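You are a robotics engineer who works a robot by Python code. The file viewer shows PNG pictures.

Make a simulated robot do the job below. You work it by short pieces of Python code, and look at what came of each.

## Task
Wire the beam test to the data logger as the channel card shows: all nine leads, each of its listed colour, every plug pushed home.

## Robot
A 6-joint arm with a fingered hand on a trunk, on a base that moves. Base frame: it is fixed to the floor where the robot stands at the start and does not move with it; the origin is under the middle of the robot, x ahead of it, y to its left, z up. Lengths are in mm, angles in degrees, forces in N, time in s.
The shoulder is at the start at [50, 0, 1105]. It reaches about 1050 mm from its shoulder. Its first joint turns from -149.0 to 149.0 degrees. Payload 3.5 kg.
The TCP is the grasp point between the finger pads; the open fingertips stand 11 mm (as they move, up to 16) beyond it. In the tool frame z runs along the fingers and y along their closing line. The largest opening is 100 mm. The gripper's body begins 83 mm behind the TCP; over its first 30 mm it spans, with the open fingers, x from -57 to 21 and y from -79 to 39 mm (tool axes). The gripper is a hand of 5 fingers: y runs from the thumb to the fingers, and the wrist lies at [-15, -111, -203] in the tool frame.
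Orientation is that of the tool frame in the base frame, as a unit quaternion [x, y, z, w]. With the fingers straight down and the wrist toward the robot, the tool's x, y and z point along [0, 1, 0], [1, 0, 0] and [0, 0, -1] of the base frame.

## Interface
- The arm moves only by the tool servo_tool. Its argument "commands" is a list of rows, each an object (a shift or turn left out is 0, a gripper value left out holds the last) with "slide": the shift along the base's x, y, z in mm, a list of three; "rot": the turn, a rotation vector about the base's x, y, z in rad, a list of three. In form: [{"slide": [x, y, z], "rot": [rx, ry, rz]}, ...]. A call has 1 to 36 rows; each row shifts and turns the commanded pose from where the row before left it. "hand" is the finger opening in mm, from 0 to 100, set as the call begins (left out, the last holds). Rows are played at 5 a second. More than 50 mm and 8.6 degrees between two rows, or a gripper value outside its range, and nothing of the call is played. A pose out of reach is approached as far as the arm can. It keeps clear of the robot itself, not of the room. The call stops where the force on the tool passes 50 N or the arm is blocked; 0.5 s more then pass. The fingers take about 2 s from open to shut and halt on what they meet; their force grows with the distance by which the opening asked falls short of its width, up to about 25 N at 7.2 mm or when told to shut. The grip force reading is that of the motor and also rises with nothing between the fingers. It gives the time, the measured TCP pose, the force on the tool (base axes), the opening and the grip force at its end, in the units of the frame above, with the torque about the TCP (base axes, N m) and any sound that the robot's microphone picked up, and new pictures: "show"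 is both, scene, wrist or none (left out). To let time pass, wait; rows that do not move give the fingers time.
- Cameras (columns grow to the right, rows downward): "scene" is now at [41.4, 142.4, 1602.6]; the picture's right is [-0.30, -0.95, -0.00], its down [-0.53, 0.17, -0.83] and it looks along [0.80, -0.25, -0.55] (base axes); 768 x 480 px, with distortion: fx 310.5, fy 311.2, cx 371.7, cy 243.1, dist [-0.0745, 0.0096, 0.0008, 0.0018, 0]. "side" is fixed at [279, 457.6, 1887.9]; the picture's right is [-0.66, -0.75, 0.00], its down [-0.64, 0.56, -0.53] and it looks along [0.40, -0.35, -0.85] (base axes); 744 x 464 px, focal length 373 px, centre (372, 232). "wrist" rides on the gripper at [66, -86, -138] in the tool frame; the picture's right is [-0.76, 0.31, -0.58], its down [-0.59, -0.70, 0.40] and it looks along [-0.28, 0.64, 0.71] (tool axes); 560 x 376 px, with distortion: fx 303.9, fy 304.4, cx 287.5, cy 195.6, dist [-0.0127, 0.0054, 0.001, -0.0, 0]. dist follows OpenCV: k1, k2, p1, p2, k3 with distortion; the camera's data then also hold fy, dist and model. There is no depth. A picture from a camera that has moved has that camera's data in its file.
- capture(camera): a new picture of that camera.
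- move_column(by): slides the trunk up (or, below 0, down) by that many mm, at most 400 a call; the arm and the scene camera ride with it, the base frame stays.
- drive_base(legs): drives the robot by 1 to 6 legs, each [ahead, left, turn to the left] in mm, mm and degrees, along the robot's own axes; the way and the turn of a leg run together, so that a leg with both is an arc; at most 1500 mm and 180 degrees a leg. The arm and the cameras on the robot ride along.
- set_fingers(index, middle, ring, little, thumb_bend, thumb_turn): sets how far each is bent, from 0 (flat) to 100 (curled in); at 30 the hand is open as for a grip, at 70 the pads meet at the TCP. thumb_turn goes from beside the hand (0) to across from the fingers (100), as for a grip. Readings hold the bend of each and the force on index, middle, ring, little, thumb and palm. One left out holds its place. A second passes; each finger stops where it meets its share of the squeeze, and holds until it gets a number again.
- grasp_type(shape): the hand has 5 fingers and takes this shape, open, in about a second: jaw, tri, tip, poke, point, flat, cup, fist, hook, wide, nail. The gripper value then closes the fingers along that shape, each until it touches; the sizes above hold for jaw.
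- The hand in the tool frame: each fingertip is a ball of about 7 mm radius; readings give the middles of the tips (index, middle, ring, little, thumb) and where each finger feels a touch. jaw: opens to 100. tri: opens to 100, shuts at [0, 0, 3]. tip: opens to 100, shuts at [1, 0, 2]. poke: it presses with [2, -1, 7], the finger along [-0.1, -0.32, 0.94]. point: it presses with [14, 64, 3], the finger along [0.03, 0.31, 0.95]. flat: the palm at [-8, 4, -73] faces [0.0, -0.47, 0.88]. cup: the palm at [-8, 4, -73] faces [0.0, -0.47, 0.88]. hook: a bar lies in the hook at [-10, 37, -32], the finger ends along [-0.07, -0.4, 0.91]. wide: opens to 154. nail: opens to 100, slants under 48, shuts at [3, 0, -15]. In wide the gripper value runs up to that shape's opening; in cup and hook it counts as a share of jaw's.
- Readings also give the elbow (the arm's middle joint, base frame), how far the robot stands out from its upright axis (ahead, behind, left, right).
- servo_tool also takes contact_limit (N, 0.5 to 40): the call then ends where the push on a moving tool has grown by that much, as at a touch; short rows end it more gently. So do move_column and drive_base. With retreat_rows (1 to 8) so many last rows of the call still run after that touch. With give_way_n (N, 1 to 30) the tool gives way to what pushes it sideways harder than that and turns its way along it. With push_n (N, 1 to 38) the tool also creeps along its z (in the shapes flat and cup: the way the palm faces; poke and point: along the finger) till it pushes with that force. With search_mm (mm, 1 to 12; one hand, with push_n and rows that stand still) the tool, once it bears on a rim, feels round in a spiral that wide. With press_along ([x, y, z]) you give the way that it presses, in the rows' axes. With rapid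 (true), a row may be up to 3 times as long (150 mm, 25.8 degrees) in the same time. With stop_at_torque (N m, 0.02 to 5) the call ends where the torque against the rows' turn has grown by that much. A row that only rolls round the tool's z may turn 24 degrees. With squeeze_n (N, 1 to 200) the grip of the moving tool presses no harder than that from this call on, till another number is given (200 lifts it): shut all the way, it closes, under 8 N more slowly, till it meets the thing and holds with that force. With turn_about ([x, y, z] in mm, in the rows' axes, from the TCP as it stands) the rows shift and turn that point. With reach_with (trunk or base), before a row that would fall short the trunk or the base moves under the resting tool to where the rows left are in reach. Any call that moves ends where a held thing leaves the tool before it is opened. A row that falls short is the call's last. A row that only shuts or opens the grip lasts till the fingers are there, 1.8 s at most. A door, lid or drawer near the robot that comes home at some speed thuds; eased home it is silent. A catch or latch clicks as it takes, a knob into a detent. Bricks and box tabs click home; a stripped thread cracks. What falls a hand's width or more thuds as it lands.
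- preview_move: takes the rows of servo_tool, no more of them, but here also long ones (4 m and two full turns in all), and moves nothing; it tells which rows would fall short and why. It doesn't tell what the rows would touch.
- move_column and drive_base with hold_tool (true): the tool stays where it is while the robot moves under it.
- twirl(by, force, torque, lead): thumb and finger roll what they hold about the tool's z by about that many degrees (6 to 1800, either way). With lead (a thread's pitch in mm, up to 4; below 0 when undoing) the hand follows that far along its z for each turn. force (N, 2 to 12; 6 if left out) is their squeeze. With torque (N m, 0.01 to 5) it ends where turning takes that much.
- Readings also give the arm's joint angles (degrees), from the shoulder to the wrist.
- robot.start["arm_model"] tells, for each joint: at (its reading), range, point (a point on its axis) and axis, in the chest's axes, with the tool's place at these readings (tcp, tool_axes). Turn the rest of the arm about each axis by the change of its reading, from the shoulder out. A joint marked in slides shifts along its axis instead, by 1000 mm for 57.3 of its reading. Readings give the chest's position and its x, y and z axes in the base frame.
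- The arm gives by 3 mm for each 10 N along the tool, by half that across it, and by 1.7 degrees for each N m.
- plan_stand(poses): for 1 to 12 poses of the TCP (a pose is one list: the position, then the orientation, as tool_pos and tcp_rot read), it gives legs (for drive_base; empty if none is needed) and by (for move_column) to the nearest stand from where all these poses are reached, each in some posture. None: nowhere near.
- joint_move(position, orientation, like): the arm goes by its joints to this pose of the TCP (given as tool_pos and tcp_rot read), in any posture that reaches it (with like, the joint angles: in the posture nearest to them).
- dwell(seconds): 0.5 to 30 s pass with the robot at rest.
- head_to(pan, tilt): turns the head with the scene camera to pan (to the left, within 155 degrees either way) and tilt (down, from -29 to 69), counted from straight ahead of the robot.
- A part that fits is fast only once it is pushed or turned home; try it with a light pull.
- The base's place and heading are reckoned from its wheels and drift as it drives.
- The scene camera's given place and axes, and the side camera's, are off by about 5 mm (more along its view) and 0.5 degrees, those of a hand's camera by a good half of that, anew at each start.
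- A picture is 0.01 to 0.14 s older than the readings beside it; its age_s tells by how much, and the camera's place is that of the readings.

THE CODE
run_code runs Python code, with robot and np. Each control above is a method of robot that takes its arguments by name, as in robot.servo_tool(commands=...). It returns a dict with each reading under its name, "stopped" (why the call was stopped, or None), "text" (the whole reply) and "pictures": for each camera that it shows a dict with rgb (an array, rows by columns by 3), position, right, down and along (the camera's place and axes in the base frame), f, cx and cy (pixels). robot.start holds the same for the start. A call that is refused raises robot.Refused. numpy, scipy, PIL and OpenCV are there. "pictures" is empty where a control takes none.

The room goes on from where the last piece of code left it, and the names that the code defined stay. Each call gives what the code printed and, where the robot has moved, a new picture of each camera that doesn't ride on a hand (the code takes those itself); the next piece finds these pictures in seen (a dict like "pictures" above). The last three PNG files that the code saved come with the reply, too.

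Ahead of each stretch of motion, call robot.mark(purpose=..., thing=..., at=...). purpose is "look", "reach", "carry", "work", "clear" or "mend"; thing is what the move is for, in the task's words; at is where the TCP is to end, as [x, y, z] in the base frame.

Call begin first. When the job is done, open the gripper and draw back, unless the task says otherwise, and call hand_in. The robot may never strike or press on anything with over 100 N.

Request:
begin()

```text
The code runs in /workdir/runs/start0.
time_s: 0.0
tool_pos: [652.2, -354.6, 1215.5]
tcp_rot: [0.707, 0.707, -0.001, 0.001]
force: [-0.3, -0.2, -0.1]
moment: [0.02, -0.01, -0.01]
opening: 99.9
gripper_force: 0.0
shape: jaw
bend: [30.0, 30.0, 30.0, 30.0, 30.0, 98.0]
finger forces: [0.1, 0.0, 0.0, 0.1, 0.0, 0.1]
fingertips: [[5.6, 55.1, 0.4], [-11.5, 57.2, 4.4], [-27.0, 57.3, 0.4], [-42.9, 53.2, -21.0], [-0.4, -57.1, 3.1]]
joint angles: [36.9, 117.0, 0.0, 12.0, 21.3, -86.2, -32.5]
elbow: [473.3, -315.4, 1374.2]
trunk travel left (down, up): [-600.0, 110.0]
robot x, y, heading: [1.6, 0.5, -0.1]
stands out: [723.0, 310.0, 310.0, 421.0]
chest position: [-1.8, 0.5, 1104.3]
chest axes: [[1.0, 0.0, 0.0007], [0.0, 1.0, 0.0002], [-0.0007, -0.0002, 1.0]]
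head pan, tilt: [-17.4, 33.6]
at 0 s; pictures: scene, side
```

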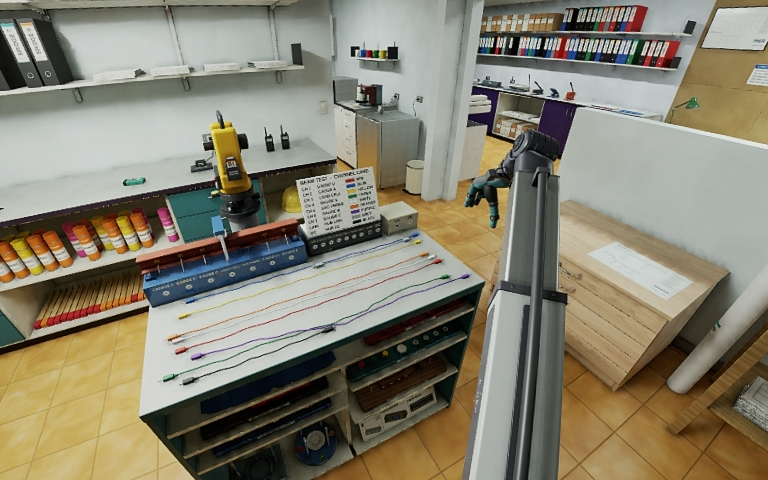

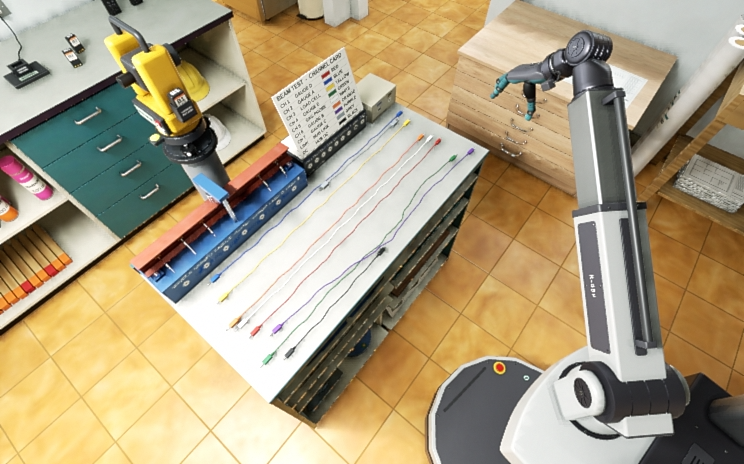

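```python
import numpy as np, cv2
from PIL import Image
print(robot.start.keys())
for k,v in robot.start.items():
    if k not in('pictures','text'): print(k,v)
for k,p in robot.start['pictures'].items():
    print(k,{a:(b if a!='rgb' else b.shape) for a,b in p.items()})
def crop(p,box,s,name):
    im=Image.fromarray(p['rgb'] if isinstance(p,dict) else p).crop(box)
    im=im.resize((int(im.width*s),int(im.height*s)),Image.BICUBIC); im.save(name)
sc=robot.start['pictures']['scene']; sd=robot.start['pictures']['side']
crop(sc,(280,155,440,275),7,'a.png')
crop(sd,(260,35,420,185),7,'b.png')
crop(sc,(130,200,490,420),3.5,'c.png')
```

```text
dict_keys(['stopped', 'text', 'time_s', 'tool_pos', 'tcp_rot', 'force', 'moment', 'opening', 'gripper_force', 'shape', 'bend', 'finger forces', 'fingertips', 'joint angles', 'elbow', 'trunk travel left (down, up)', 'robot x, y, heading', 'stands out', 'chest position', 'chest axes', 'head pan, tilt', 'pictures', 'arm_model'])
stopped None
time_s 0.0
tool_pos [652.2, -354.6, 1215.5]
tcp_rot [0.707, 0.707, -0.001, 0.001]
force [-0.3, -0.2, -0.1]
moment [0.02, -0.01, -0.01]
opening 99.9
gripper_force 0.0
shape jaw
bend [30.0, 30.0, 30.0, 30.0, 30.0, 98.0]
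finger forces [0.1, 0.0, 0.0, 0.1, 0.0, 0.1]
fingertips [[5.6, 55.1, 0.4], [-11.5, 57.2, 4.4], [-27.0, 57.3, 0.4], [-42.9, 53.2, -21.0], [-0.4, -57.1, 3.1]]
joint angles [36.9, 117.0, 0.0, 12.0, 21.3, -86.2, -32.5]
elbow [473.3, -315.4, 1374.2]
trunk travel left (down, up) [-600.0, 110.0]
robot x, y, heading [1.6, 0.5, -0.1]
stands out [723.0, 310.0, 310.0, 421.0]
chest position [-1.8, 0.5, 1104.3]
chest axes [[1.0, 0.0, 0.0007], [0.0, 1.0, 0.0002], [-0.0007, -0.0002, 1.0]]
head pan, tilt [-17.4, 33.6]
arm_model {'at': [36.95, 117.0, 0.0, 12.05, 21.25, -86.22, -32.47], 'range': [[-147.0, 147.0], [38.0, 138.0], [0.0, 0.0], [0.0, 19.0], [-164.0, 164.0], [-115.0, 115.0], [-172.0, 172.0]], 'point': [[50.7, 0.2, -129.7], [50.8, 0.2, 0.3], [307.3, -192.6, 163.6], [471.3, -315.9, 268.0], [471.3, -315.9, 268.0], [542.5, -369.4, 313.3], [581.6, -369.5, 261.4]], 'axis': [[-0.0007, -0.0002, -1.0], [-0.6011, -0.7992, 0.0006], [0.0, 0.0, 0.0], [0.7124, -0.5355, 0.4536], [0.7124, -0.5355, 0.4536], [-0.4289, -0.8438, -0.3225], [0.6012, -0.0002, -0.7991]], 'slides': [False, False, False, True, False, False, False], 'tcp': [653.6, -354.5, 110.3], 'tool_axes': [[0.0, 1.0, -0.0003], [1.0, 0.0, -0.0008], [-0.0008, -0.0003, -1.0]]}
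scene {'position': array([  41.4,  142.4, 1602.6]), 'right': array([-2.987e-01, -9.543e-01, -4.000e-04]), 'down': array([-0.5277,  0.1655, -0.8331]), 'along': array([ 0.7951, -0.2487, -0.5531]), 'f': 310.5, 'cx': 371.7, 'cy': 243.1, 'fy': 311.2, 'dist': array([-0.0745,  0.0096,  0.0008,  0.0018,  0.    ]), 'model': 'radial', 'age_s': 0.046, 'rgb': (480, 768, 3)}
wrist {'position': array([ 565.3, -288.5, 1353.9]), 'right': array([ 0.3061, -0.7571,  0.5773]), 'down': array([-0.703 , -0.5886, -0.3992]), 'along': array([ 0.6419, -0.2836, -0.7124]), 'f': 303.9, 'cx': 287.5, 'cy': 195.6, 'fy': 304.4, 'dist': array([-0.0127,  0.0054,  0.001 , -0.    ,  0.    ]), 'model': 'radial', 'age_s': 0.025, 'rgb': (376, 560, 3)}
side {'position': array([ 279. ,  457.6, 1887.9]), 'right': array([-0.6578, -0.7532,  0.    ]), 'down': array([-0.6387,  0.5579, -0.5299]), 'along': array([ 0.3991, -0.3486, -0.8481]), 'f': 372.6, 'cx': 372.0, 'cy': 232.0, 'age_s': 0.05, 'rgb': (464, 744, 3)}
at 0 s; pictures: a.png, b.png, c.png
```

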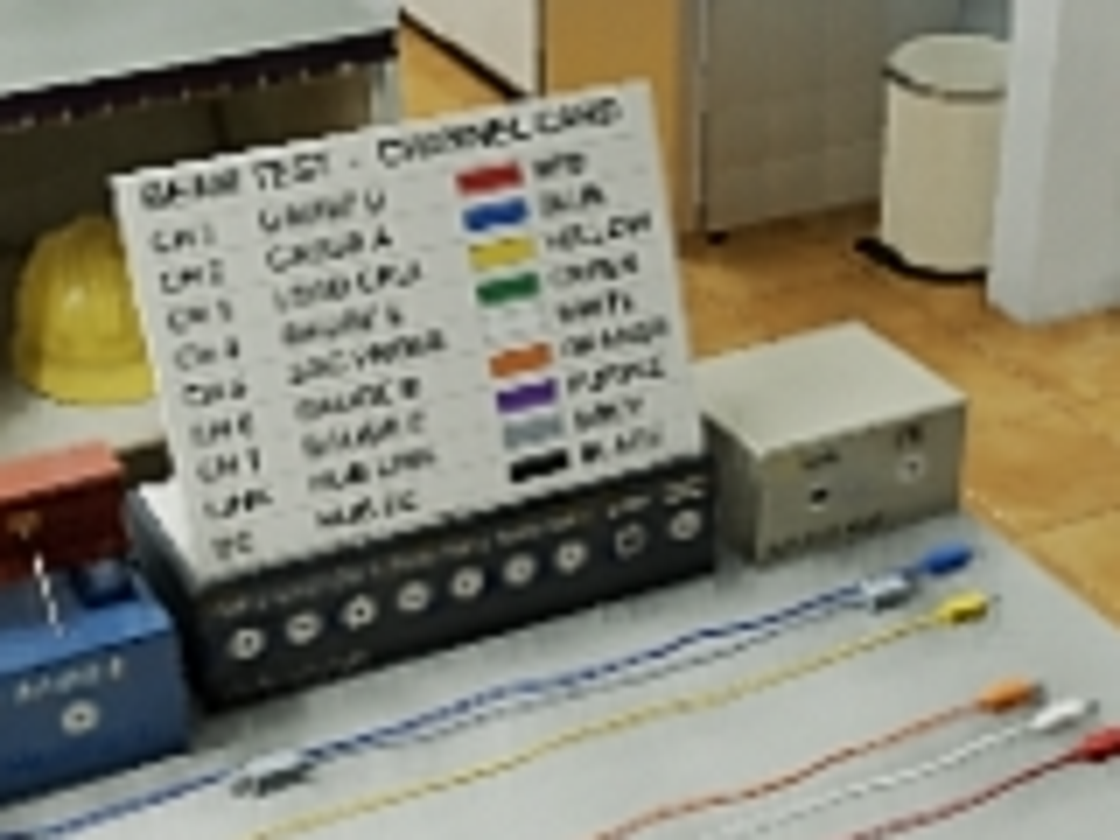

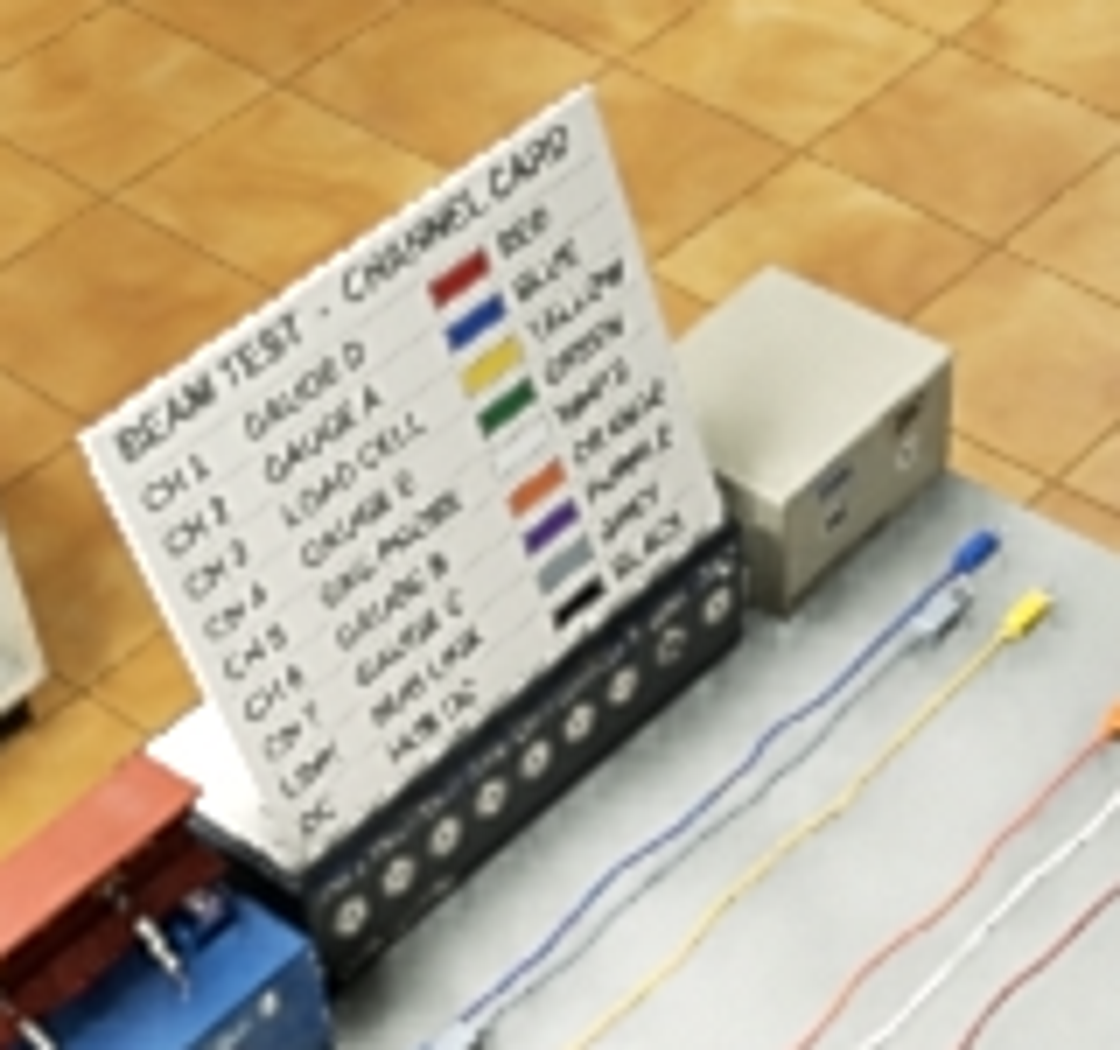

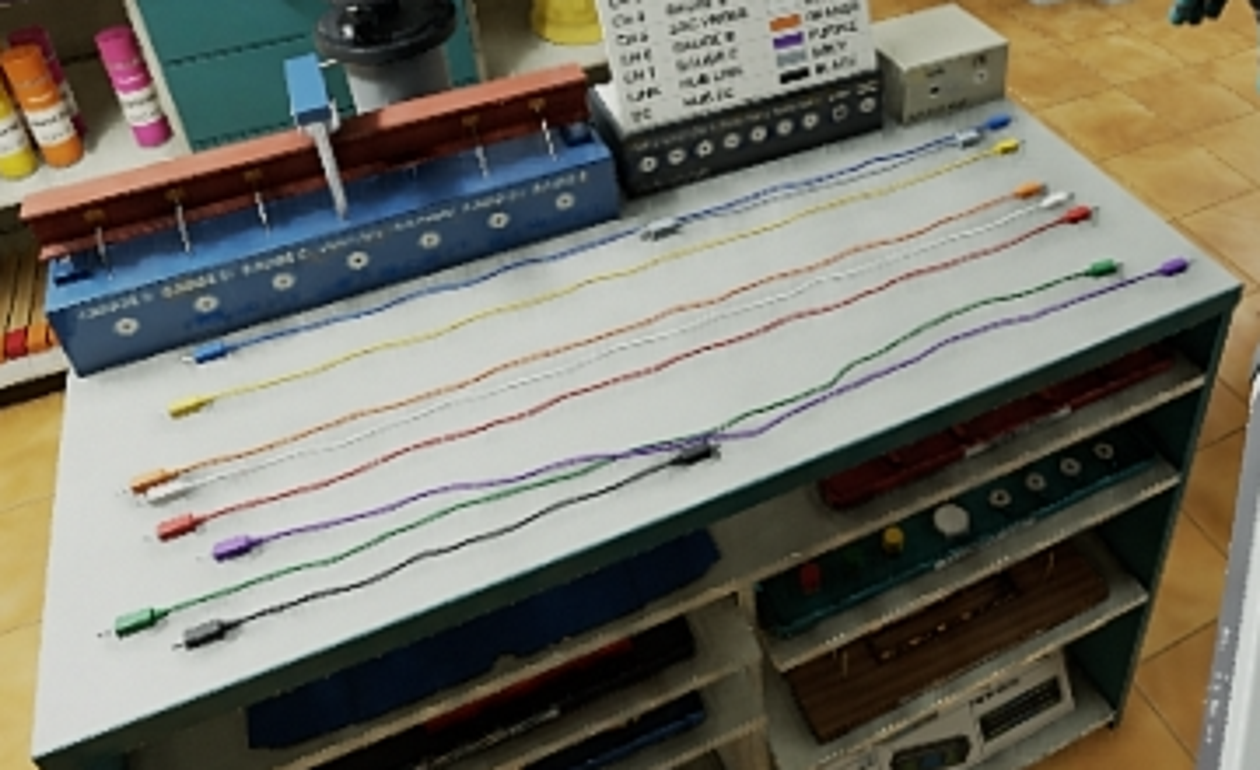

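```python
from scipy.spatial.transform import Rotation as Rot
np.set_printoptions(precision=1,suppress=True,linewidth=150)
def camK(p):
    K=np.array([[p['f'],0,p['cx']],[0,p.get('fy',p['f']),p['cy']],[0,0,1.]])
    d=np.array(p.get('dist',np.zeros(5)),float)
    R=np.array([p['right'],p['down'],p['along']],float)
    U,_,Vt=np.linalg.svd(R); R=U@Vt
    return K,d,R,np.array(p['position'],float)
def ray(p,uv):
    K,d,R,c=camK(p)
    n=cv2.undistortPointsIter(np.array([[uv]],float),K,d,None,None,(3,50,1e-9))[0,0]
    v=R.T@np.array([n[0],n[1],1.]); return c,v/np.linalg.norm(v)
def proj(p,X):
    K,d,R,c=camK(p)
    X=np.atleast_2d(np.array(X,float))
    Y=(X-c)@R.T
    return cv2.projectPoints(Y,np.zeros(3),np.zeros(3),K,d)[0][:,0,:]
def tri(obs):
    A=np.zeros((3,3));b=np.zeros(3)
    for p,uv in obs:
        c,v=ray(p,uv);M=np.eye(3)-np.outer(v,v);A+=M;b+=M@c
    X=np.linalg.solve(A,b)
    return X,[float(np.round(np.linalg.norm(proj(p,X)[0]-uv),2)) for p,uv in obs]
def onz(p,uv,z):
    c,v=ray(p,uv);return c+v*(z-c[2])/v[2]
def onplane(p,uv,P,n):
    c,v=ray(p,uv);return c+v*np.dot(np.array(P)-c,n)/np.dot(v,n)
def gcrop(p,box,s,name,step=10,marks=None,gam=1.0):
    a=p['rgb'] if isinstance(p,dict) else p
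    x0,y0,x1,y1=[int(v) for v in box]
    M=np.array([[s,0,-x0*s],[0,s,-y0*s]],float)
    im=cv2.warpAffine(a,M,(int((x1-x0)*s),int((y1-y0)*s)),flags=cv2.INTER_CUBIC)
    if gam!=1.0: im=(255*(im/255.)**gam).astype(np.uint8)
    im=np.ascontiguousarray(im)
    if step:
        for x in range((x0//step+1)*step,x1,step):
            cv2.line(im,(int((x-x0)*s),0),(int((x-x0)*s),6),(255,0,255),1);cv2.putText(im,str(x),(int((x-x0)*s)-10,17),0,0.35,(255,0,255),1)
        for y in range((y0//step+1)*step,y1,step):
            cv2.line(im,(0,int((y-y0)*s)),(6,int((y-y0)*s)),(255,0,255),1);cv2.putText(im,str(y),(8,int((y-y0)*s)+4),0,0.35,(255,0,255),1)
    if marks is not None:
        for u,v in marks:
            if abs(u)<5000 and abs(v)<5000: cv2.drawMarker(im,(int(round((u-x0)*s)),int(round((v-y0)*s))),(255,0,255),cv2.MARKER_CROSS,7,1)
    if name: Image.fromarray(im).save(name)
    return im
gcrop(sd,(130,150,330,380),5,'a.png')
gcrop(sd,(290,70,500,280),5,'b.png')
gcrop(sc,(130,220,330,420),5,'c.png')
```

```text
at 0 s; pictures: a.png, b.png, c.png
```

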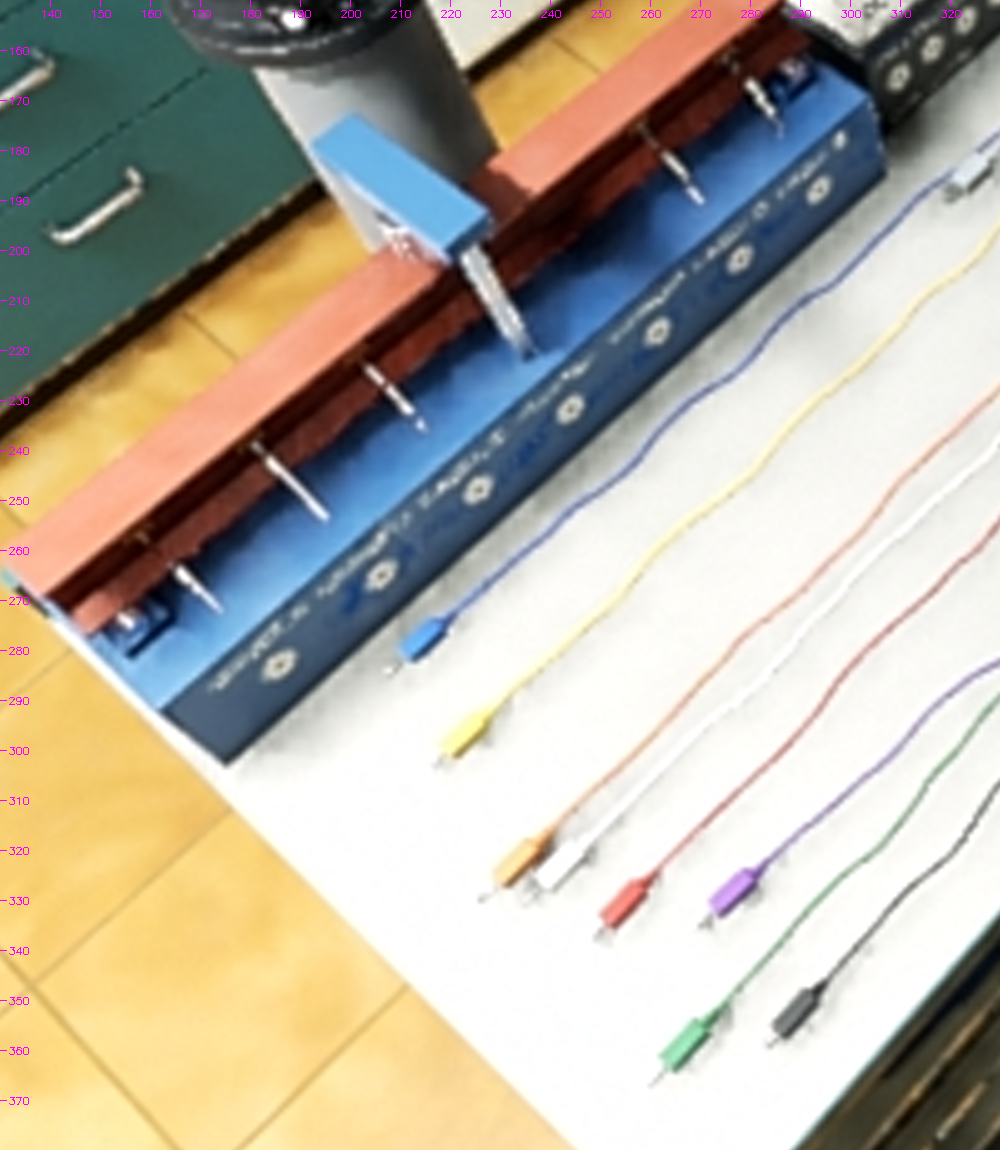

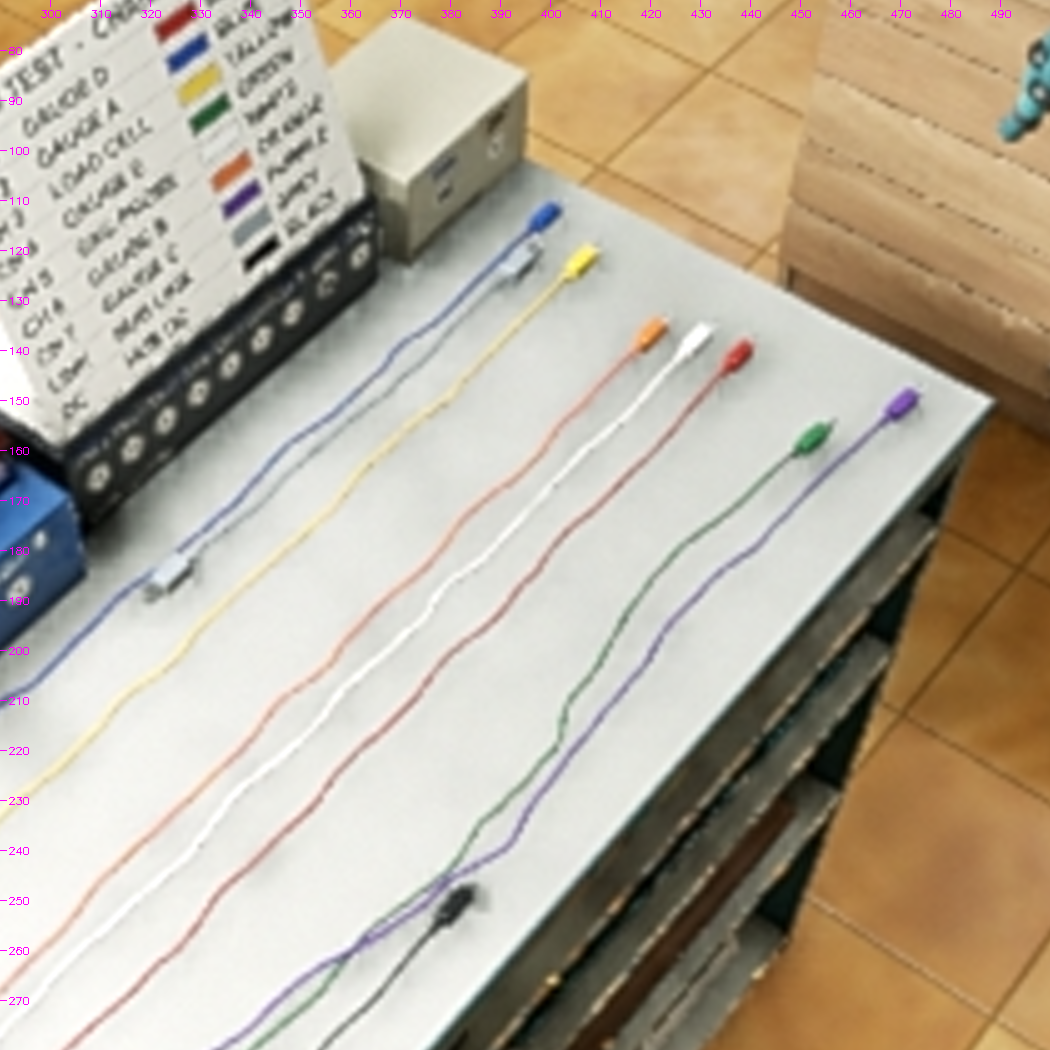

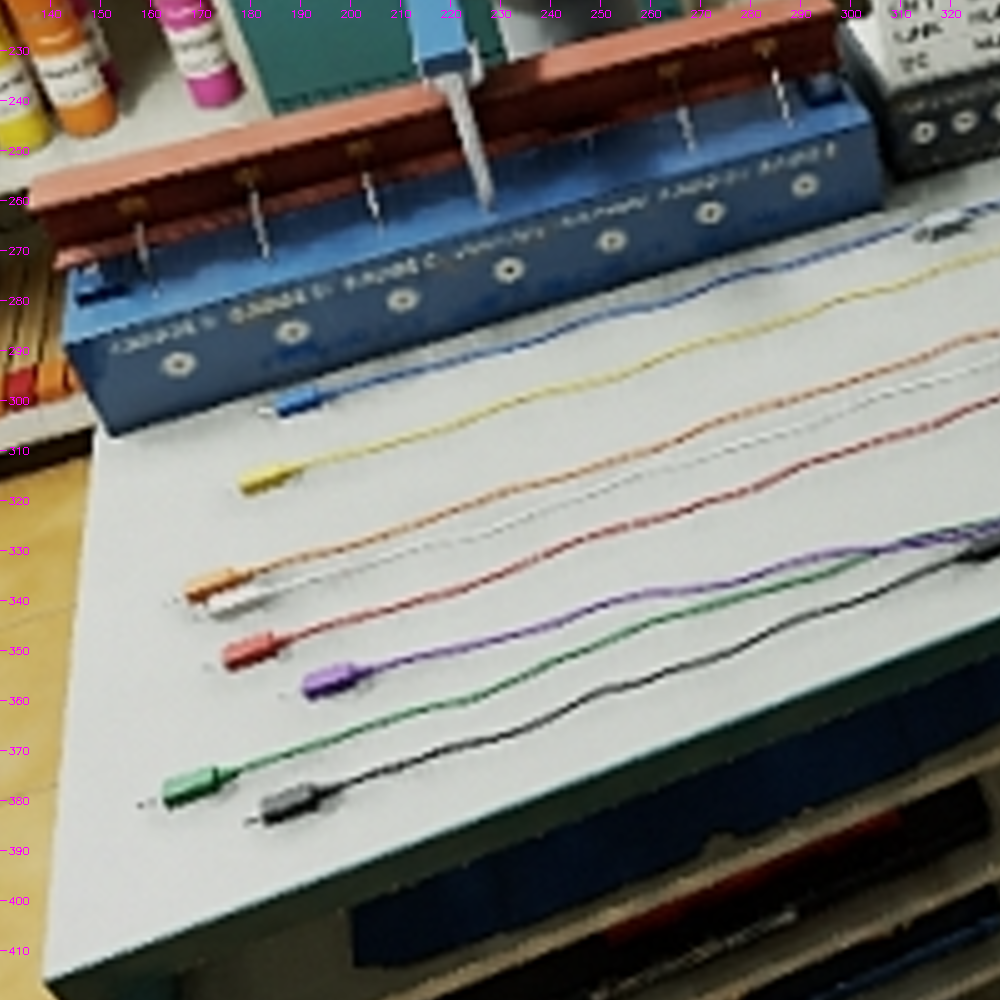

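```python
A=lambda x,y:(130+x/5,150+y/5)
B=lambda x,y:(290+x/5,70+y/5)
C=lambda x,y:(130+x/5,220+y/5)
D=lambda x,y:(280+(x+.5)/7-.5,155+(y+.5)/7-.5)
E=lambda x,y:(130+(x+.5)/3.5-.5,200+(y+.5)/3.5-.5)
pts={
'b1':(A(279,663),C(178,363)),'b2':(A(380,575),C(292,330)),'b3':(A(477,489),C(402,299)),'b4':(A(570,408),C(508,269)),'b5':(A(657,331),C(611,240)),'b6':(A(739,259),C(710,212)),'b7':(A(818,189),C(805,185)),
'ch1':(B(97,476),D(246,642)),'ch2':(B(132,447),D(302,627)),'ch3':(B(165,420),D(358,611)),'ch4':(B(198,392),D(413,597)),'ch5':(B(230,365),D(467,582)),'ch6':(B(262,339),D(519,568)),'ch7':(B(293,312),D(570,555)),'link':(B(327,283),D(629,540)),'dc':(B(359,257),D(684,524)),
'hlink':(B(445,192),D(819,495)),'hdc':(B(495,147),D(911,467)),
'blueL':(A(421,640),C(296,402)),'yelL':(A(463,735),C(262,479)),'orL':(A(517,863),C(211,584)),'whL':(A(561,868),C(232,602)),'redL':(A(624,905),C(250,651)),'purL':(A(733,893),C(330,680)),'grL':(A(685,1045),C(191,787)),'bkL':(A(796,1015),C(288,803)),
'greyL':(B(171,575),E(662,227)),'greyR':(B(517,264),E(966,137)),'bkR':(B(455,905),E(695,452)),
'blueR':(B(545,216),E(997,122)),'yelR':(B(581,262),E(1005,147)),'orR':(B(651,334),E(1027,190)),'whR':(B(696,340),E(1054,200)),'redR':(B(738,356),E(1076,214)),'grR':(B(813,437),E(1101,268)),'purR':(B(902,404),E(1173,266)),
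'tabFR':(B(993,402),E(1243,287)),'beamBL':(A(226,766),C(108,436)),'beamTL':(A(160,708),C(66,341)),'beamBR':(A(885,176),C(882,207)),'tabFL':((270,403),C(46,978)),
'hubTR':(B(527,74),D(966,397)),'hubTL':(B(406,184),D(757,456)),'cardTL':((260+80/7,35+437/7),D(111,176)),'cardTR':((260+591/7,35+85/7),D(647,80))}
P0={}
for k,(a,b) in pts.items():
    X,e=tri([(sd,a),(sc,b)]);P0[k]=X;print(k,X,e)
wr=robot.start['pictures']['wrist']
Image.fromarray(wr['rgb']).save('a.png')
```

```text
b1 [946.1 569.8 924.1] [1.98, 1.79]
b2 [960.  500.3 923.4] [1.7, 1.54]
b3 [973.9 429.9 922.9] [1.82, 1.64]
b4 [986.1 359.3 923.7] [1.91, 1.72]
b5 [1000.6  288.8  922.7] [1.92, 1.72]
b6 [1015.2  218.5  921.4] [1.79, 1.6]
b7 [1029.2  147.6  921.1] [1.84, 1.64]
ch1 [1075.2   50.5  920.7] [1.94, 1.69]
ch2 [1079.6   17.5  921.9] [2.06, 1.79]
ch3 [1085.2  -15.7  922.1] [1.86, 1.61]
ch4 [1091.7  -49.5  921.4] [1.95, 1.68]
ch5 [1097.8  -83.1  921.4] [1.9, 1.63]
ch6 [1102.1 -115.8  922.5] [1.94, 1.66]
ch7 [1108.3 -149.4  922.3] [2.14, 1.83]
link [1117.2 -188.9  920.2] [2.11, 1.79]
dc [1123.3 -225.4  920.7] [1.86, 1.58]
hlink [1132.9 -318.9  921.3] [2.39, 2.01]
hdc [1150.2 -387.8  918.7] [1.87, 1.56]
blueL [931.8 504.7 885.1] [1.94, 1.8]
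yelL [863.6 515.6 883.4] [1.94, 1.86]
orL [776.3 529.6 886.3] [1.7, 1.7]
whL [756.5 513.1 888.5] [1.87, 1.9]
redL [717.7 497.6 886.1] [1.66, 1.72]
purL [684.2 449.4 886.3] [1.67, 1.77]
grL [632.7 513.1 886. ] [1.87, 2.03]
bkL [607.3 460.3 887.7] [1.59, 1.76]
greyL [996.7  50.7 887.5] [1.76, 1.6]
greyR [1065.7 -335.   887.8] [1.95, 1.7]
bkR [676.1  76.1 888. ] [1.79, 1.9]
blueR [1093.  -389.7  884.3] [2.32, 1.99]
yelR [1036.4 -374.8  884.8] [2.25, 1.97]
orR [ 945.7 -360.9  885. ] [2.11, 1.92]
whR [ 919.3 -382.   884.7] [2.13, 1.95]
redR [ 886.2 -392.4  886.2] [2.13, 1.97]
grR [ 794.2 -373.8  886.4] [2.2, 2.11]
purR [ 773.7 -447.1  886.4] [2.13, 2.05]
tabFR [ 738.7 -513.7  869.6] [2.35, 2.28]
beamBL [935.3 626.3 883.2] [2.07, 1.89]
beamTL [938.2 624.2 962.2] [1.6, 1.43]
beamBR [1040.    93.   880.5] [1.75, 1.56]
tabFL [539.7 564.1 884.1] [1.38, 1.59]
hubTR [1160.7 -428.3  958.4] [2.18, 1.79]
hubTL [1124.7 -272.8  960.2] [2.15, 1.8]
cardTL [1152.    86.1 1173.1] [1.98, 1.52]
cardTR [1204.3 -227.2 1174.2] [2.37, 1.79]
at 0 s; pictures: a.png
```

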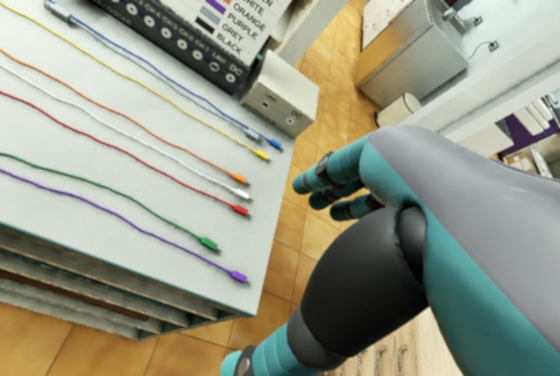

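```python
import time
ang=np.arctan2(*( (P0['tabFR']-P0['tabFL'])[[0,1]]*[1,-1])); print(np.degrees(ang))
for a,b in(('b1','b7'),('ch1','dc'),('hlink','hdc')):
    d=P0[b]-P0[a];print(a,b,np.degrees(np.arctan2(d[0],-d[1])),np.linalg.norm(d))
TA=np.radians(10.5)
N=np.array([np.cos(TA),np.sin(TA),0]);U=np.array([-np.sin(TA),np.cos(TA),0]);Z=np.array([0,0,1.])
TT=np.array([N,U,Z])   # base->table
for k,v in P0.items(): print(k,TT@v)
am=robot.start['arm_model']
AX=np.array(am['axis']);PT=np.array(am['point']);Q0=np.array(am['at']);RG=np.array(am['range'])
def fk(q):
    R=np.eye(3);t=np.zeros(3);out=[]
    for i in range(7):
        if np.linalg.norm(AX[i])>0.5:
            a=AX[i]/np.linalg.norm(AX[i]);d=np.radians(q[i]-Q0[i])
            if am['slides'][i]: Ri=np.eye(3);ti=a*d*1000
            else: Ri=Rot.from_rotvec(a*d).as_matrix();ti=PT[i]-Ri@PT[i]
            t=R@ti+t;R=R@Ri
    return R@np.array(am['tcp'])+t, R@np.array(am['tool_axes']).T
R0=np.array(am['tool_axes']).T
WC=R0.T@(PT[5]-np.array(am['tcp']));HA=R0.T@AX[6];print(WC,HA*100)
print(np.linalg.norm(PT[5]-PT[1]))
```

```text
10.459648224209117
b1 b7 11.13400565886108 430.26494209966097
ch1 dc 9.881139897067188 280.1252384030244
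hlink hdc 14.123200439432752 71.1102659274982
b1 [1034.1  387.8  924.1]
b2 [1035.1  317.   923.4]
b3 [1035.9  245.3  922.9]
b4 [1035.1  173.6  923.7]
b5 [1036.5  101.6  922.7]
b6 [1038.    29.8  921.4]
b7 [1038.9  -42.4  921.1]
ch1 [1066.4 -146.2  920.7]
ch2 [1064.7 -179.6  921.9]
ch3 [1064.2 -213.2  922.1]
ch4 [1064.4 -247.6  921.4]
ch5 [1064.2 -281.7  921.4]
ch6 [1062.5 -314.7  922.5]
ch7 [1062.5 -348.9  922.3]
link [1064.1 -389.3  920.2]
dc [1063.4 -426.4  920.7]
hlink [1055.8 -520.   921.3]
hdc [1060.3 -590.9  918.7]
blueL [1008.2  326.4  885.1]
yelL [943.1 349.6 883.4]
orL [859.9 379.3 886.3]
whL [837.4 366.6 888.5]
redL [796.3 358.5 886.1]
purL [754.6 317.2 886.3]
grL [715.6 389.2 886. ]
bkL [681.  341.9 887.7]
greyL [ 989.2 -131.8  887.5]
greyR [ 986.8 -523.6  887.8]
bkR [678.6 -48.4 888. ]
blueR [1003.7 -582.4  884.3]
yelR [ 950.8 -557.4  884.8]
orR [ 864.1 -527.2  885. ]
whR [ 834.3 -543.2  884.7]
redR [ 799.8 -547.3  886.2]
grR [ 712.8 -512.3  886.4]
purR [ 679.3 -580.6  886.4]
tabFR [ 632.7 -639.7  869.6]
beamBL [1033.7  445.3  883.2]
beamTL [1036.2  442.8  962.2]
beamBR [1039.6  -98.1  880.5]
tabFL [633.5 456.3 884.1]
hubTR [1063.2 -632.7  958.4]
hubTL [1056.1 -473.2  960.2]
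cardTL [1148.4 -125.2 1173.1]
cardTR [1142.7 -442.9 1174.2]
[ -15.  -111.3 -202.9] [ 0.  60.2 79.9]
690.175376263164
at 0 s; pictures: none, as the robot has not moved
```

```python
def unit(v): v=np.array(v,float);return v/np.linalg.norm(v)
def rv(a,deg): return Rot.from_rotvec(unit(a)*np.radians(deg)).as_matrix()
SH=PT[1].copy()
def ik(p,R):
    # p,R in chest frame -> list of joint solutions
    w=p+R@WC-SH;L=np.linalg.norm(w)
    w0=PT[5]-SH;L0=np.linalg.norm(w0)
    yaw=np.degrees(np.arctan2(w[1],w[0]));yaw0=np.degrees(np.arctan2(w0[1],w0[0]))
    el=np.degrees(np.arcsin(w[2]/L));el0=np.degrees(np.arcsin(w0[2]/L0))
    q=Q0.copy();q[0]=Q0[0]-(yaw-yaw0);q[1]=Q0[1]+el-el0;q[3]=Q0[3]+np.degrees((L-L0)/1000)
    Ra=rv(AX[0],q[0]-Q0[0])@rv(AX[1],q[1]-Q0[1])
    Rw=Ra.T@R@R0.T  # = R4(d4) R5(d5) R6(d6)
    a=unit(AX[4]);b=unit(AX[5]);b=unit(b-a*(a@b))
    # bring to zero posture
    M=Rw@rv(b,Q0[5])   # R4 R5(q5) Ra(d6)
    F=np.array([a,b,np.cross(a,b)]).T
    e=Rot.from_matrix(F.T@M@F).as_euler('XYX',degrees=True)
    sols=[]
    for s in((e[0],e[1],e[2]),(e[0]+180,-e[1],e[2]+180)):
        qq=q.copy();qq[4]=(Q0[4]+s[0]+180)%360-180;qq[5]=s[1];qq[6]=(Q0[6]+s[2]+180)%360-180;sols.append(qq)
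    return sols,L
s,L=ik(np.array(am['tcp']),R0);print(s,L)
def toolR(d,th,opt):
    # d: pin direction (horizontal), th tilt of the fingers toward the pin; opt B: pin along +x, A: pin along -x
    d=unit(d);t=np.radians(th);z=np.sin(t)*d-np.cos(t)*Z;x=np.cos(t)*d+np.sin(t)*Z
    if opt=='A':x=-x
    return np.array([x,np.cross(z,x),z]).T
def T2B(v): return TT.T@np.array(v,float)
def chk(p,R,base,hd,zc):
    Rb=rv(Z,hd);s,L=ik(Rb.T@(p-np.array([base[0],base[1],zc])),Rb.T@R)
    q=s[1] if s[1][5]<0 else s[0]
    m=min((q[3])*17.45/3,(19-q[3])*17.45/3,138-q[1],q[1]-38,164-abs(q[4]),115-abs(q[5]),172-abs(q[6]))
    return m,q,L
left=[('blueL','b1'),('yelL','b4'),('orL','b2'),('whL','b5'),('redL','b6'),('purL','b3'),('grL','b7')]
right=[('blueR','ch2'),('yelR','ch3'),('orR','ch6'),('whR','ch5'),('redR','ch1'),('purR','ch7'),('grR','ch4'),('greyR','hlink')]
def poses(lst,opt,th):
    o=[]
    for a,b in lst:
        o.append((a,P0[a],toolR(U if opt=='B' else -U,th,opt)));o.append((b,P0[b]-N*15,toolR(N,th,opt)))
    return o
for lst,opt,th in((left,'B',30),(right,'A',40)):
    res=[]
    ps=poses(lst,opt,th)
    for n in range(100,291,30):
        for u in range(-700,700,50):
            for zc in(750,850,950,1104,1200):
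                b=T2B([n,u,0]);res.append((min(chk(p,R,b,10.5,zc)[0] for _,p,R in ps),n,u,zc))
    res.sort(reverse=True);print(opt,[(round(r[0],1),)+r[1:] for r in res[:10]])
    _,n,u,zc=res[0]
    for k,p,R in ps: print(k,*chk(p,R,T2B([n,u,0]),10.5,zc))
```

```text
[array([  37. ,  117. ,    0. ,   12.1, -158.7,   86.2,  147.5]), array([ 37. , 117. ,   0. ,  12.1,  21.3, -86.2, -32.5])] 690.1754052615554
B [(np.float64(0.4), 160, 300, 750), (np.float64(-0.0), 190, 350, 750), (np.float64(-0.1), 190, 200, 750), (np.float64(-0.4), 160, 250, 750), (np.float64(-0.9), 100, 300, 1200), (np.float64(-0.9), 100, 250, 1200), (np.float64(-1.7), 100, 350, 1200), (np.float64(-1.8), 190, 300, 750), (np.float64(-1.8), 190, 250, 750), (np.float64(-1.8), 130, 350, 850)]
blueL 18.744639489985392 [  7.3 113.7   0.   15.8  29.  -77.1   5.8] 755.2312304172406
b1 4.235241432728513 [-16.  115.4   0.   18.3 -43.8 -95.7 103.8] 798.7676376232465
yelL 22.206040482597743 [  6.  115.8   0.   12.2  28.  -78.4   8. ] 693.3673533829399
b4 12.325411319134693 [  1.3 116.2   0.   16.9 -36.4 -86.2  91.4] 774.4925485292379
orL 18.527064717295232 [  3.8 119.5   0.    8.   26.4 -80.8  11.5] 618.8745111867793
b2 8.929970909301828 [-10.4 115.8   0.   17.5 -41.7 -92.6  99.8] 784.6807917453151
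whL 17.33667184298166 [  5.3 120.7   0.    7.   27.2 -82.4  10.8] 601.463511989149
b5 10.480599818022027 [  7.2 115.9   0.   17.2 -33.5 -83.   87.2] 780.0280272867866
redL 15.483759016582027 [  6.8 122.5   0.    4.9  28.  -84.7  10.6] 566.1850998947011
b6 6.4588652620150375 [ 12.9 115.4   0.   17.9 -30.4 -79.8  83.1] 792.0955074547329
purL 13.510632700871142 [ 12.7 124.5   0.    3.3  31.5 -88.8   7.2] 537.7685646157829
b3 11.57472659973205 [ -4.6 116.1   0.   17.  -39.2 -89.4  95.7] 776.7450276119862
grL 6.009750664182536 [  3.7 127.6   0.    1.   26.  -88.1  15.1] 497.8958552053948
b7 0.3898767783245047 [ 18.3 114.8   0.   18.9 -27.2 -76.9  78.9] 810.3059082523291
A [(np.float64(-2.8), 160, -400, 750), (np.float64(-4.1), 160, -450, 750), (np.float64(-4.8), 220, -250, 750), (np.float64(-5.3), 250, -200, 750), (np.float64(-5.7), 190, -300, 750), (np.float64(-6.8), 160, -500, 750), (np.float64(-7.1), 190, -350, 750), (np.float64(-7.2), 280, -150, 750), (np.float64(-7.7), 100, -350, 1200), (np.float64(-7.9), 160, -350, 750)]
blueR 21.464893464129002 [  5.4 113.6   0.   15.3 -29.  -69.6 -20.1] 747.0689286970228
ch2 3.0955717766835513 [ -8.6 114.8   0.   18.5  32.8 -73.4 -92.7] 802.1872917005627
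yelR 22.53750140437255 [  3.5 115.5   0.   12.5 -30.  -72.  -19.6] 697.4893572505329
ch3 4.502243788030046 [ -6.  115.    0.   18.2  34.4 -74.8 -94.7] 797.9664794208526
orR 19.02740872792161 [  0.9 119.    0.    8.  -31.2 -76.2 -19.3] 619.4809949883098
ch6 6.006722490411831 [   2.1  115.2    0.    18.    39.1  -79.4 -100.6] 793.4521917046301
whR 17.68830144224991 [  2.7 120.3   0.    6.5 -29.8 -76.6 -21.4] 593.8155015698038
ch5 5.765699453635084 [ -0.5 115.1   0.   18.   37.7 -77.8 -98.8] 794.1753972458753
redR 15.804595573410026 [  3.4 122.2   0.    4.9 -29.1 -77.9 -22.9] 565.3648960052632
ch1 1.0205752166435482 [-11.1 114.5   0.   18.8  31.1 -71.9 -90.8] 808.4134559309789
purR -2.8414942194736477 [  9.8 129.7   0.   -0.5 -24.  -82.4 -31.1] 471.3371103136866
ch7 5.407351501716537 [   4.8  115.1    0.    18.1   40.6  -80.9 -102.6] 795.250643944229
grR 4.484902201561174 [ -0.9 127.7   0.    0.8 -31.7 -84.5 -22.6] 493.32044667816564
ch4 5.383984733563985 [ -3.2 115.    0.   18.1  36.1 -76.3 -96.8] 795.3207574754288
greyR 23.493871044360574 [  0.4 114.5   0.   14.4 -32.2 -72.7 -16.5] 730.3809277574865
hlink -2.7672269153808613 [  18.   114.2    0.    19.5   47.   -88.6 -111.9] 819.7790064096987
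at 0 s; pictures: none, as the robot has not moved
```

```python
LOG=[]
def rd(r,keys=('time_s','stopped','tool_pos','force','moment','opening','gripper_force','finger forces')):
    global last
    last=r;LOG.append(r)
    print(' | '.join(f"{k}:{r.get(k)}" for k in keys))
robot.mark(purpose='reach',thing='blue lead, left plug',at=[931,505,890])
r=robot.grasp_type(shape='tip');print(r['text']);last=r
w=robot.capture(camera='wrist');print(w.keys());wp=w['pictures']['wrist']
gcrop(wp,(0,0,560,376),2,'a.png',50)
s1=robot.capture(camera='scene')['pictures']['scene'];gcrop(s1,(440,120,580,240),7,'b.png')
s2=robot.capture(camera='side')['pictures']['side'];gcrop(s2,(480,20,630,130),7,'c.png')
```

```text
time_s: 0.9
tool_pos: [652.2, -355.1, 1215.6]
tcp_rot: [0.707, 0.707, 0.0, 0.001]
force: [-0.5, 0.5, 1.5]
moment: [0.01, -0.02, 0.01]
opening: 99.9
gripper_force: 0.1
shape: tip
bend: [30.0, 90.0, 90.0, 92.0, 29.0, 98.0]
finger forces: [0.0, 0.0, 0.0, 0.0, 0.1, 0.0]
fingertips: [[0.7, 54.3, 0.3], [-9.2, -11.1, -29.9], [-24.2, -15.9, -35.9], [-35.3, -14.0, -41.9], [-0.4, -57.1, 3.1]]
joint angles: [37.0, 117.0, 0.0, 12.1, 21.3, -86.2, -32.5]
elbow: [466.9, -319.1, 1371.1]
trunk travel left (down, up): [-600.0, 110.0]
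robot x, y, heading: [1.6, 0.5, -0.1]
stands out: [716.0, 310.0, 310.0, 421.0]
chest position: [-1.8, 0.5, 1104.3]
chest axes: [[1.0, 0.0, 0.0007], [0.0, 1.0, 0.0002], [-0.0007, -0.0002, 1.0]]
head pan, tilt: [-17.4, 33.6]
dict_keys(['stopped', 'text', 'taken', 'pictures'])
at 1 s; pictures: scene, side, a.png, b.png, c.png
```

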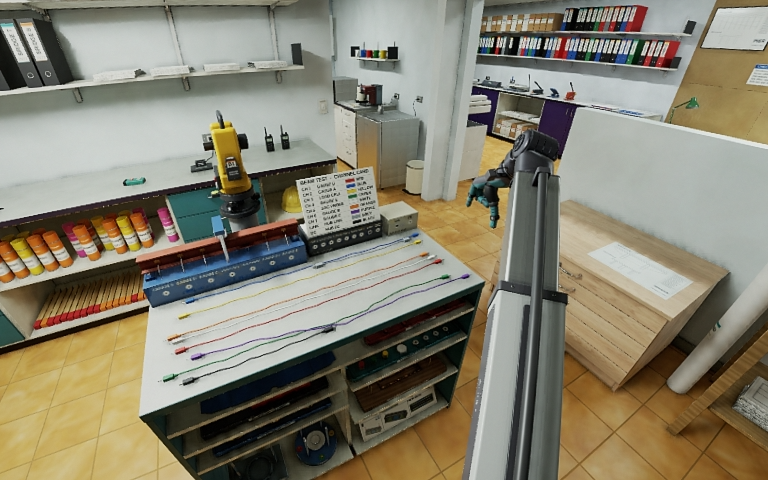

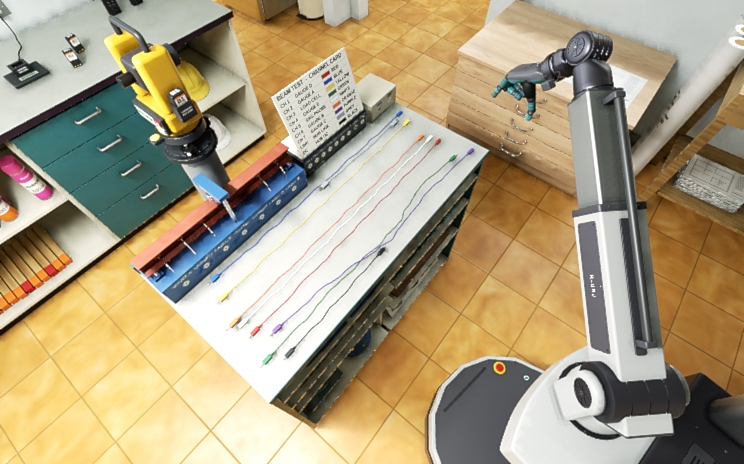

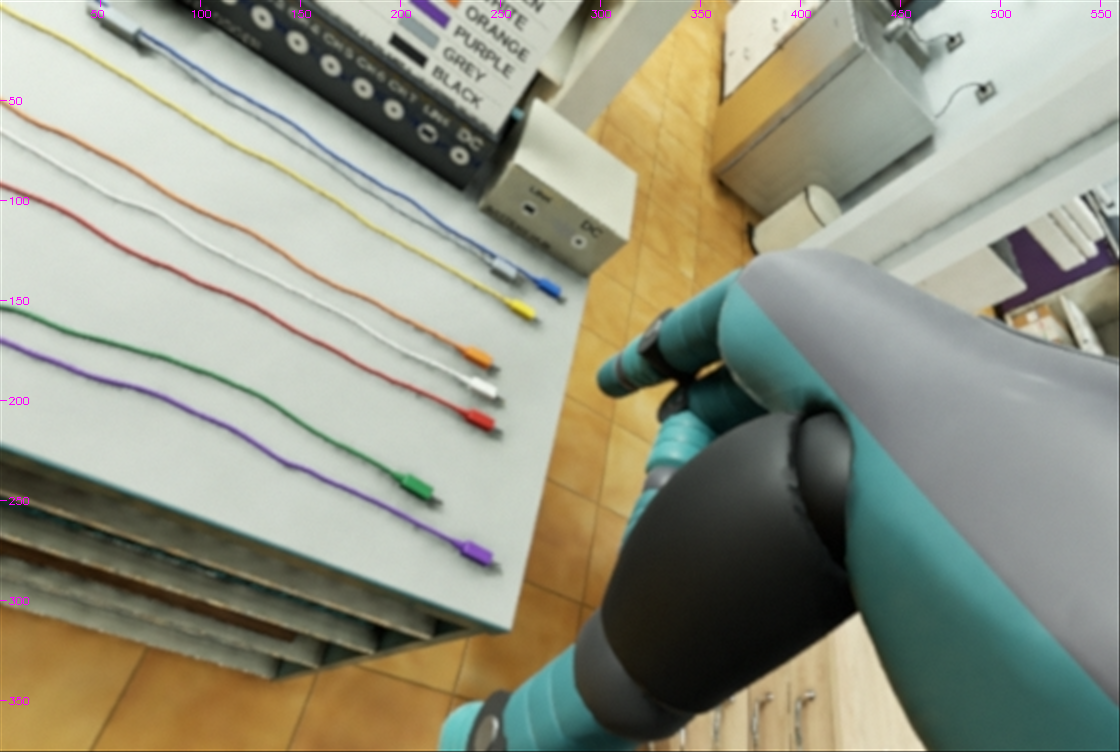

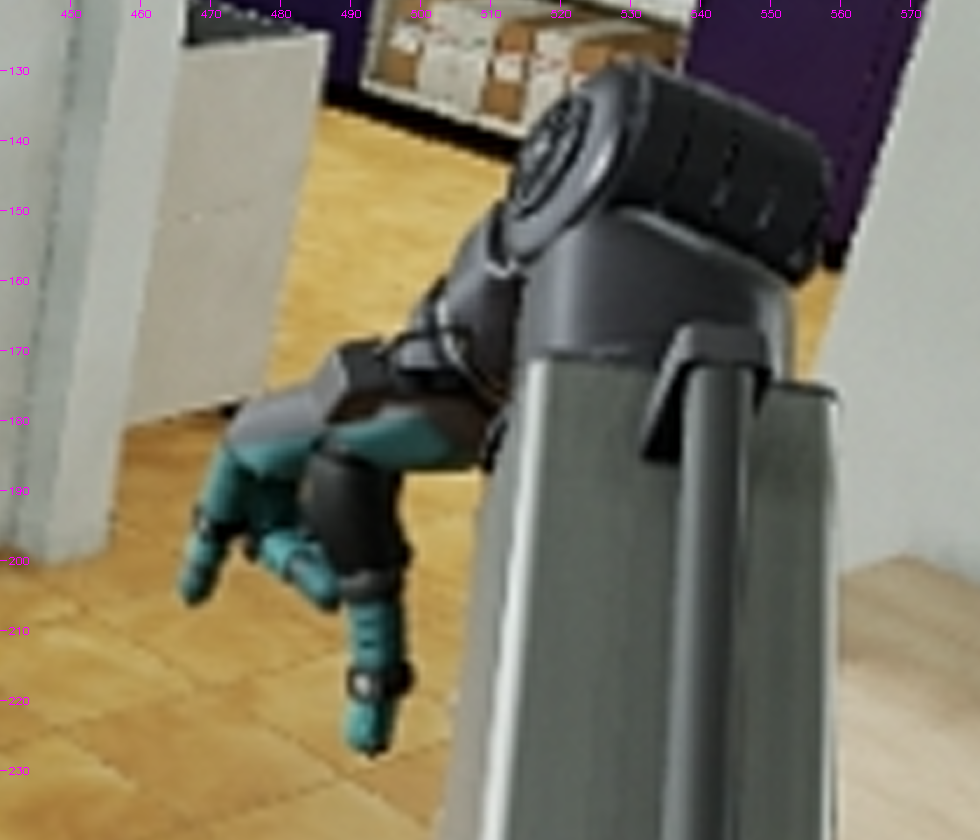

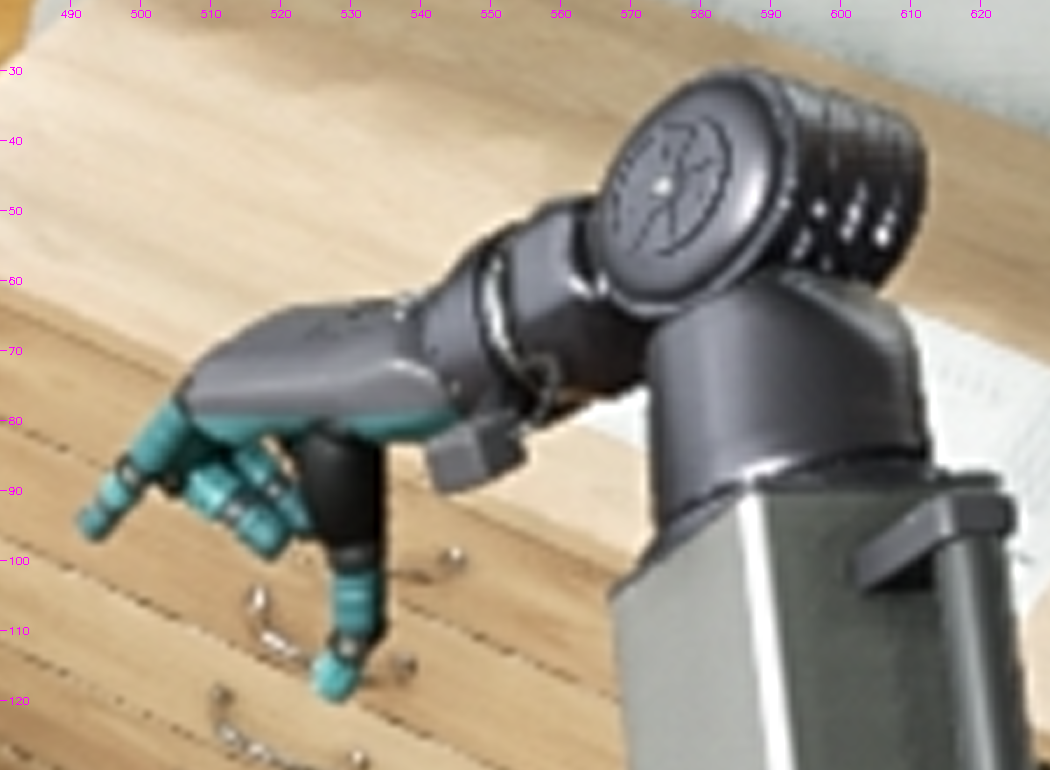

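```python
robot.mark(purpose='reach',thing='stand at the table',at=[932,-355,1215])
r=robot.drive_base(legs=[[280,0,0]]);rd(r);print(r['robot x, y, heading'],r['chest position'],r['chest axes'])
robot.mark(purpose='look',thing='beam test and data logger',at=[932,-355,1215])
r=robot.head_to(pan=0,tilt=45);rd(r)
sc1=r['pictures']['scene'];print({k:v for k,v in sc1.items() if k!='rgb'})
wp1=robot.capture(camera='wrist')['pictures']['wrist']
gcrop(wp1,(0,0,560,376),2,'a.png',50)
gcrop(sc1,(150,100,400,300),5,'b.png')
gcrop(sc1,(380,60,640,300),5,'c.png')
```

```text
time_s:3.0 | stopped:None | tool_pos:[931.1, -357.5, 1216.7] | force:[0.1, 0.5, -0.5] | moment:[-0.02, -0.02, 0.02] | opening:99.9 | gripper_force:0.0 | finger forces:[0.0, 0.1, 0.0, 0.0, 0.1, 0.0]
[279.7, 0.6, -0.3] [280.4, -0.3, 1104.7] [[1.0, -0.0042, 0.0012], [0.0042, 1.0, 0.0001], [-0.0012, -0.0001, 1.0]]
time_s:4.2 | stopped:None | tool_pos:[931.3, -357.5, 1216.4] | force:[-0.3, 0.0, -0.4] | moment:[0.02, 0.01, 0.0] | opening:99.9 | gripper_force:0.0 | finger forces:[0.0, 0.0, 0.0, 0.0, 0.0, 0.0]
{'position': array([ 319.6,  169.7, 1585.1]), 'right': array([-0., -1., -0.]), 'down': array([-0.7,  0. , -0.7]), 'along': array([ 0.7, -0. , -0.7]), 'f': 310.5, 'cx': 371.7, 'cy': 243.1, 'fy': 311.2, 'dist': array([-0.1,  0. ,  0. ,  0. ,  0. ]), 'model': 'radial', 'age_s': 0.031}
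at 4 s; pictures: scene, side, a.png, b.png, c.png
```

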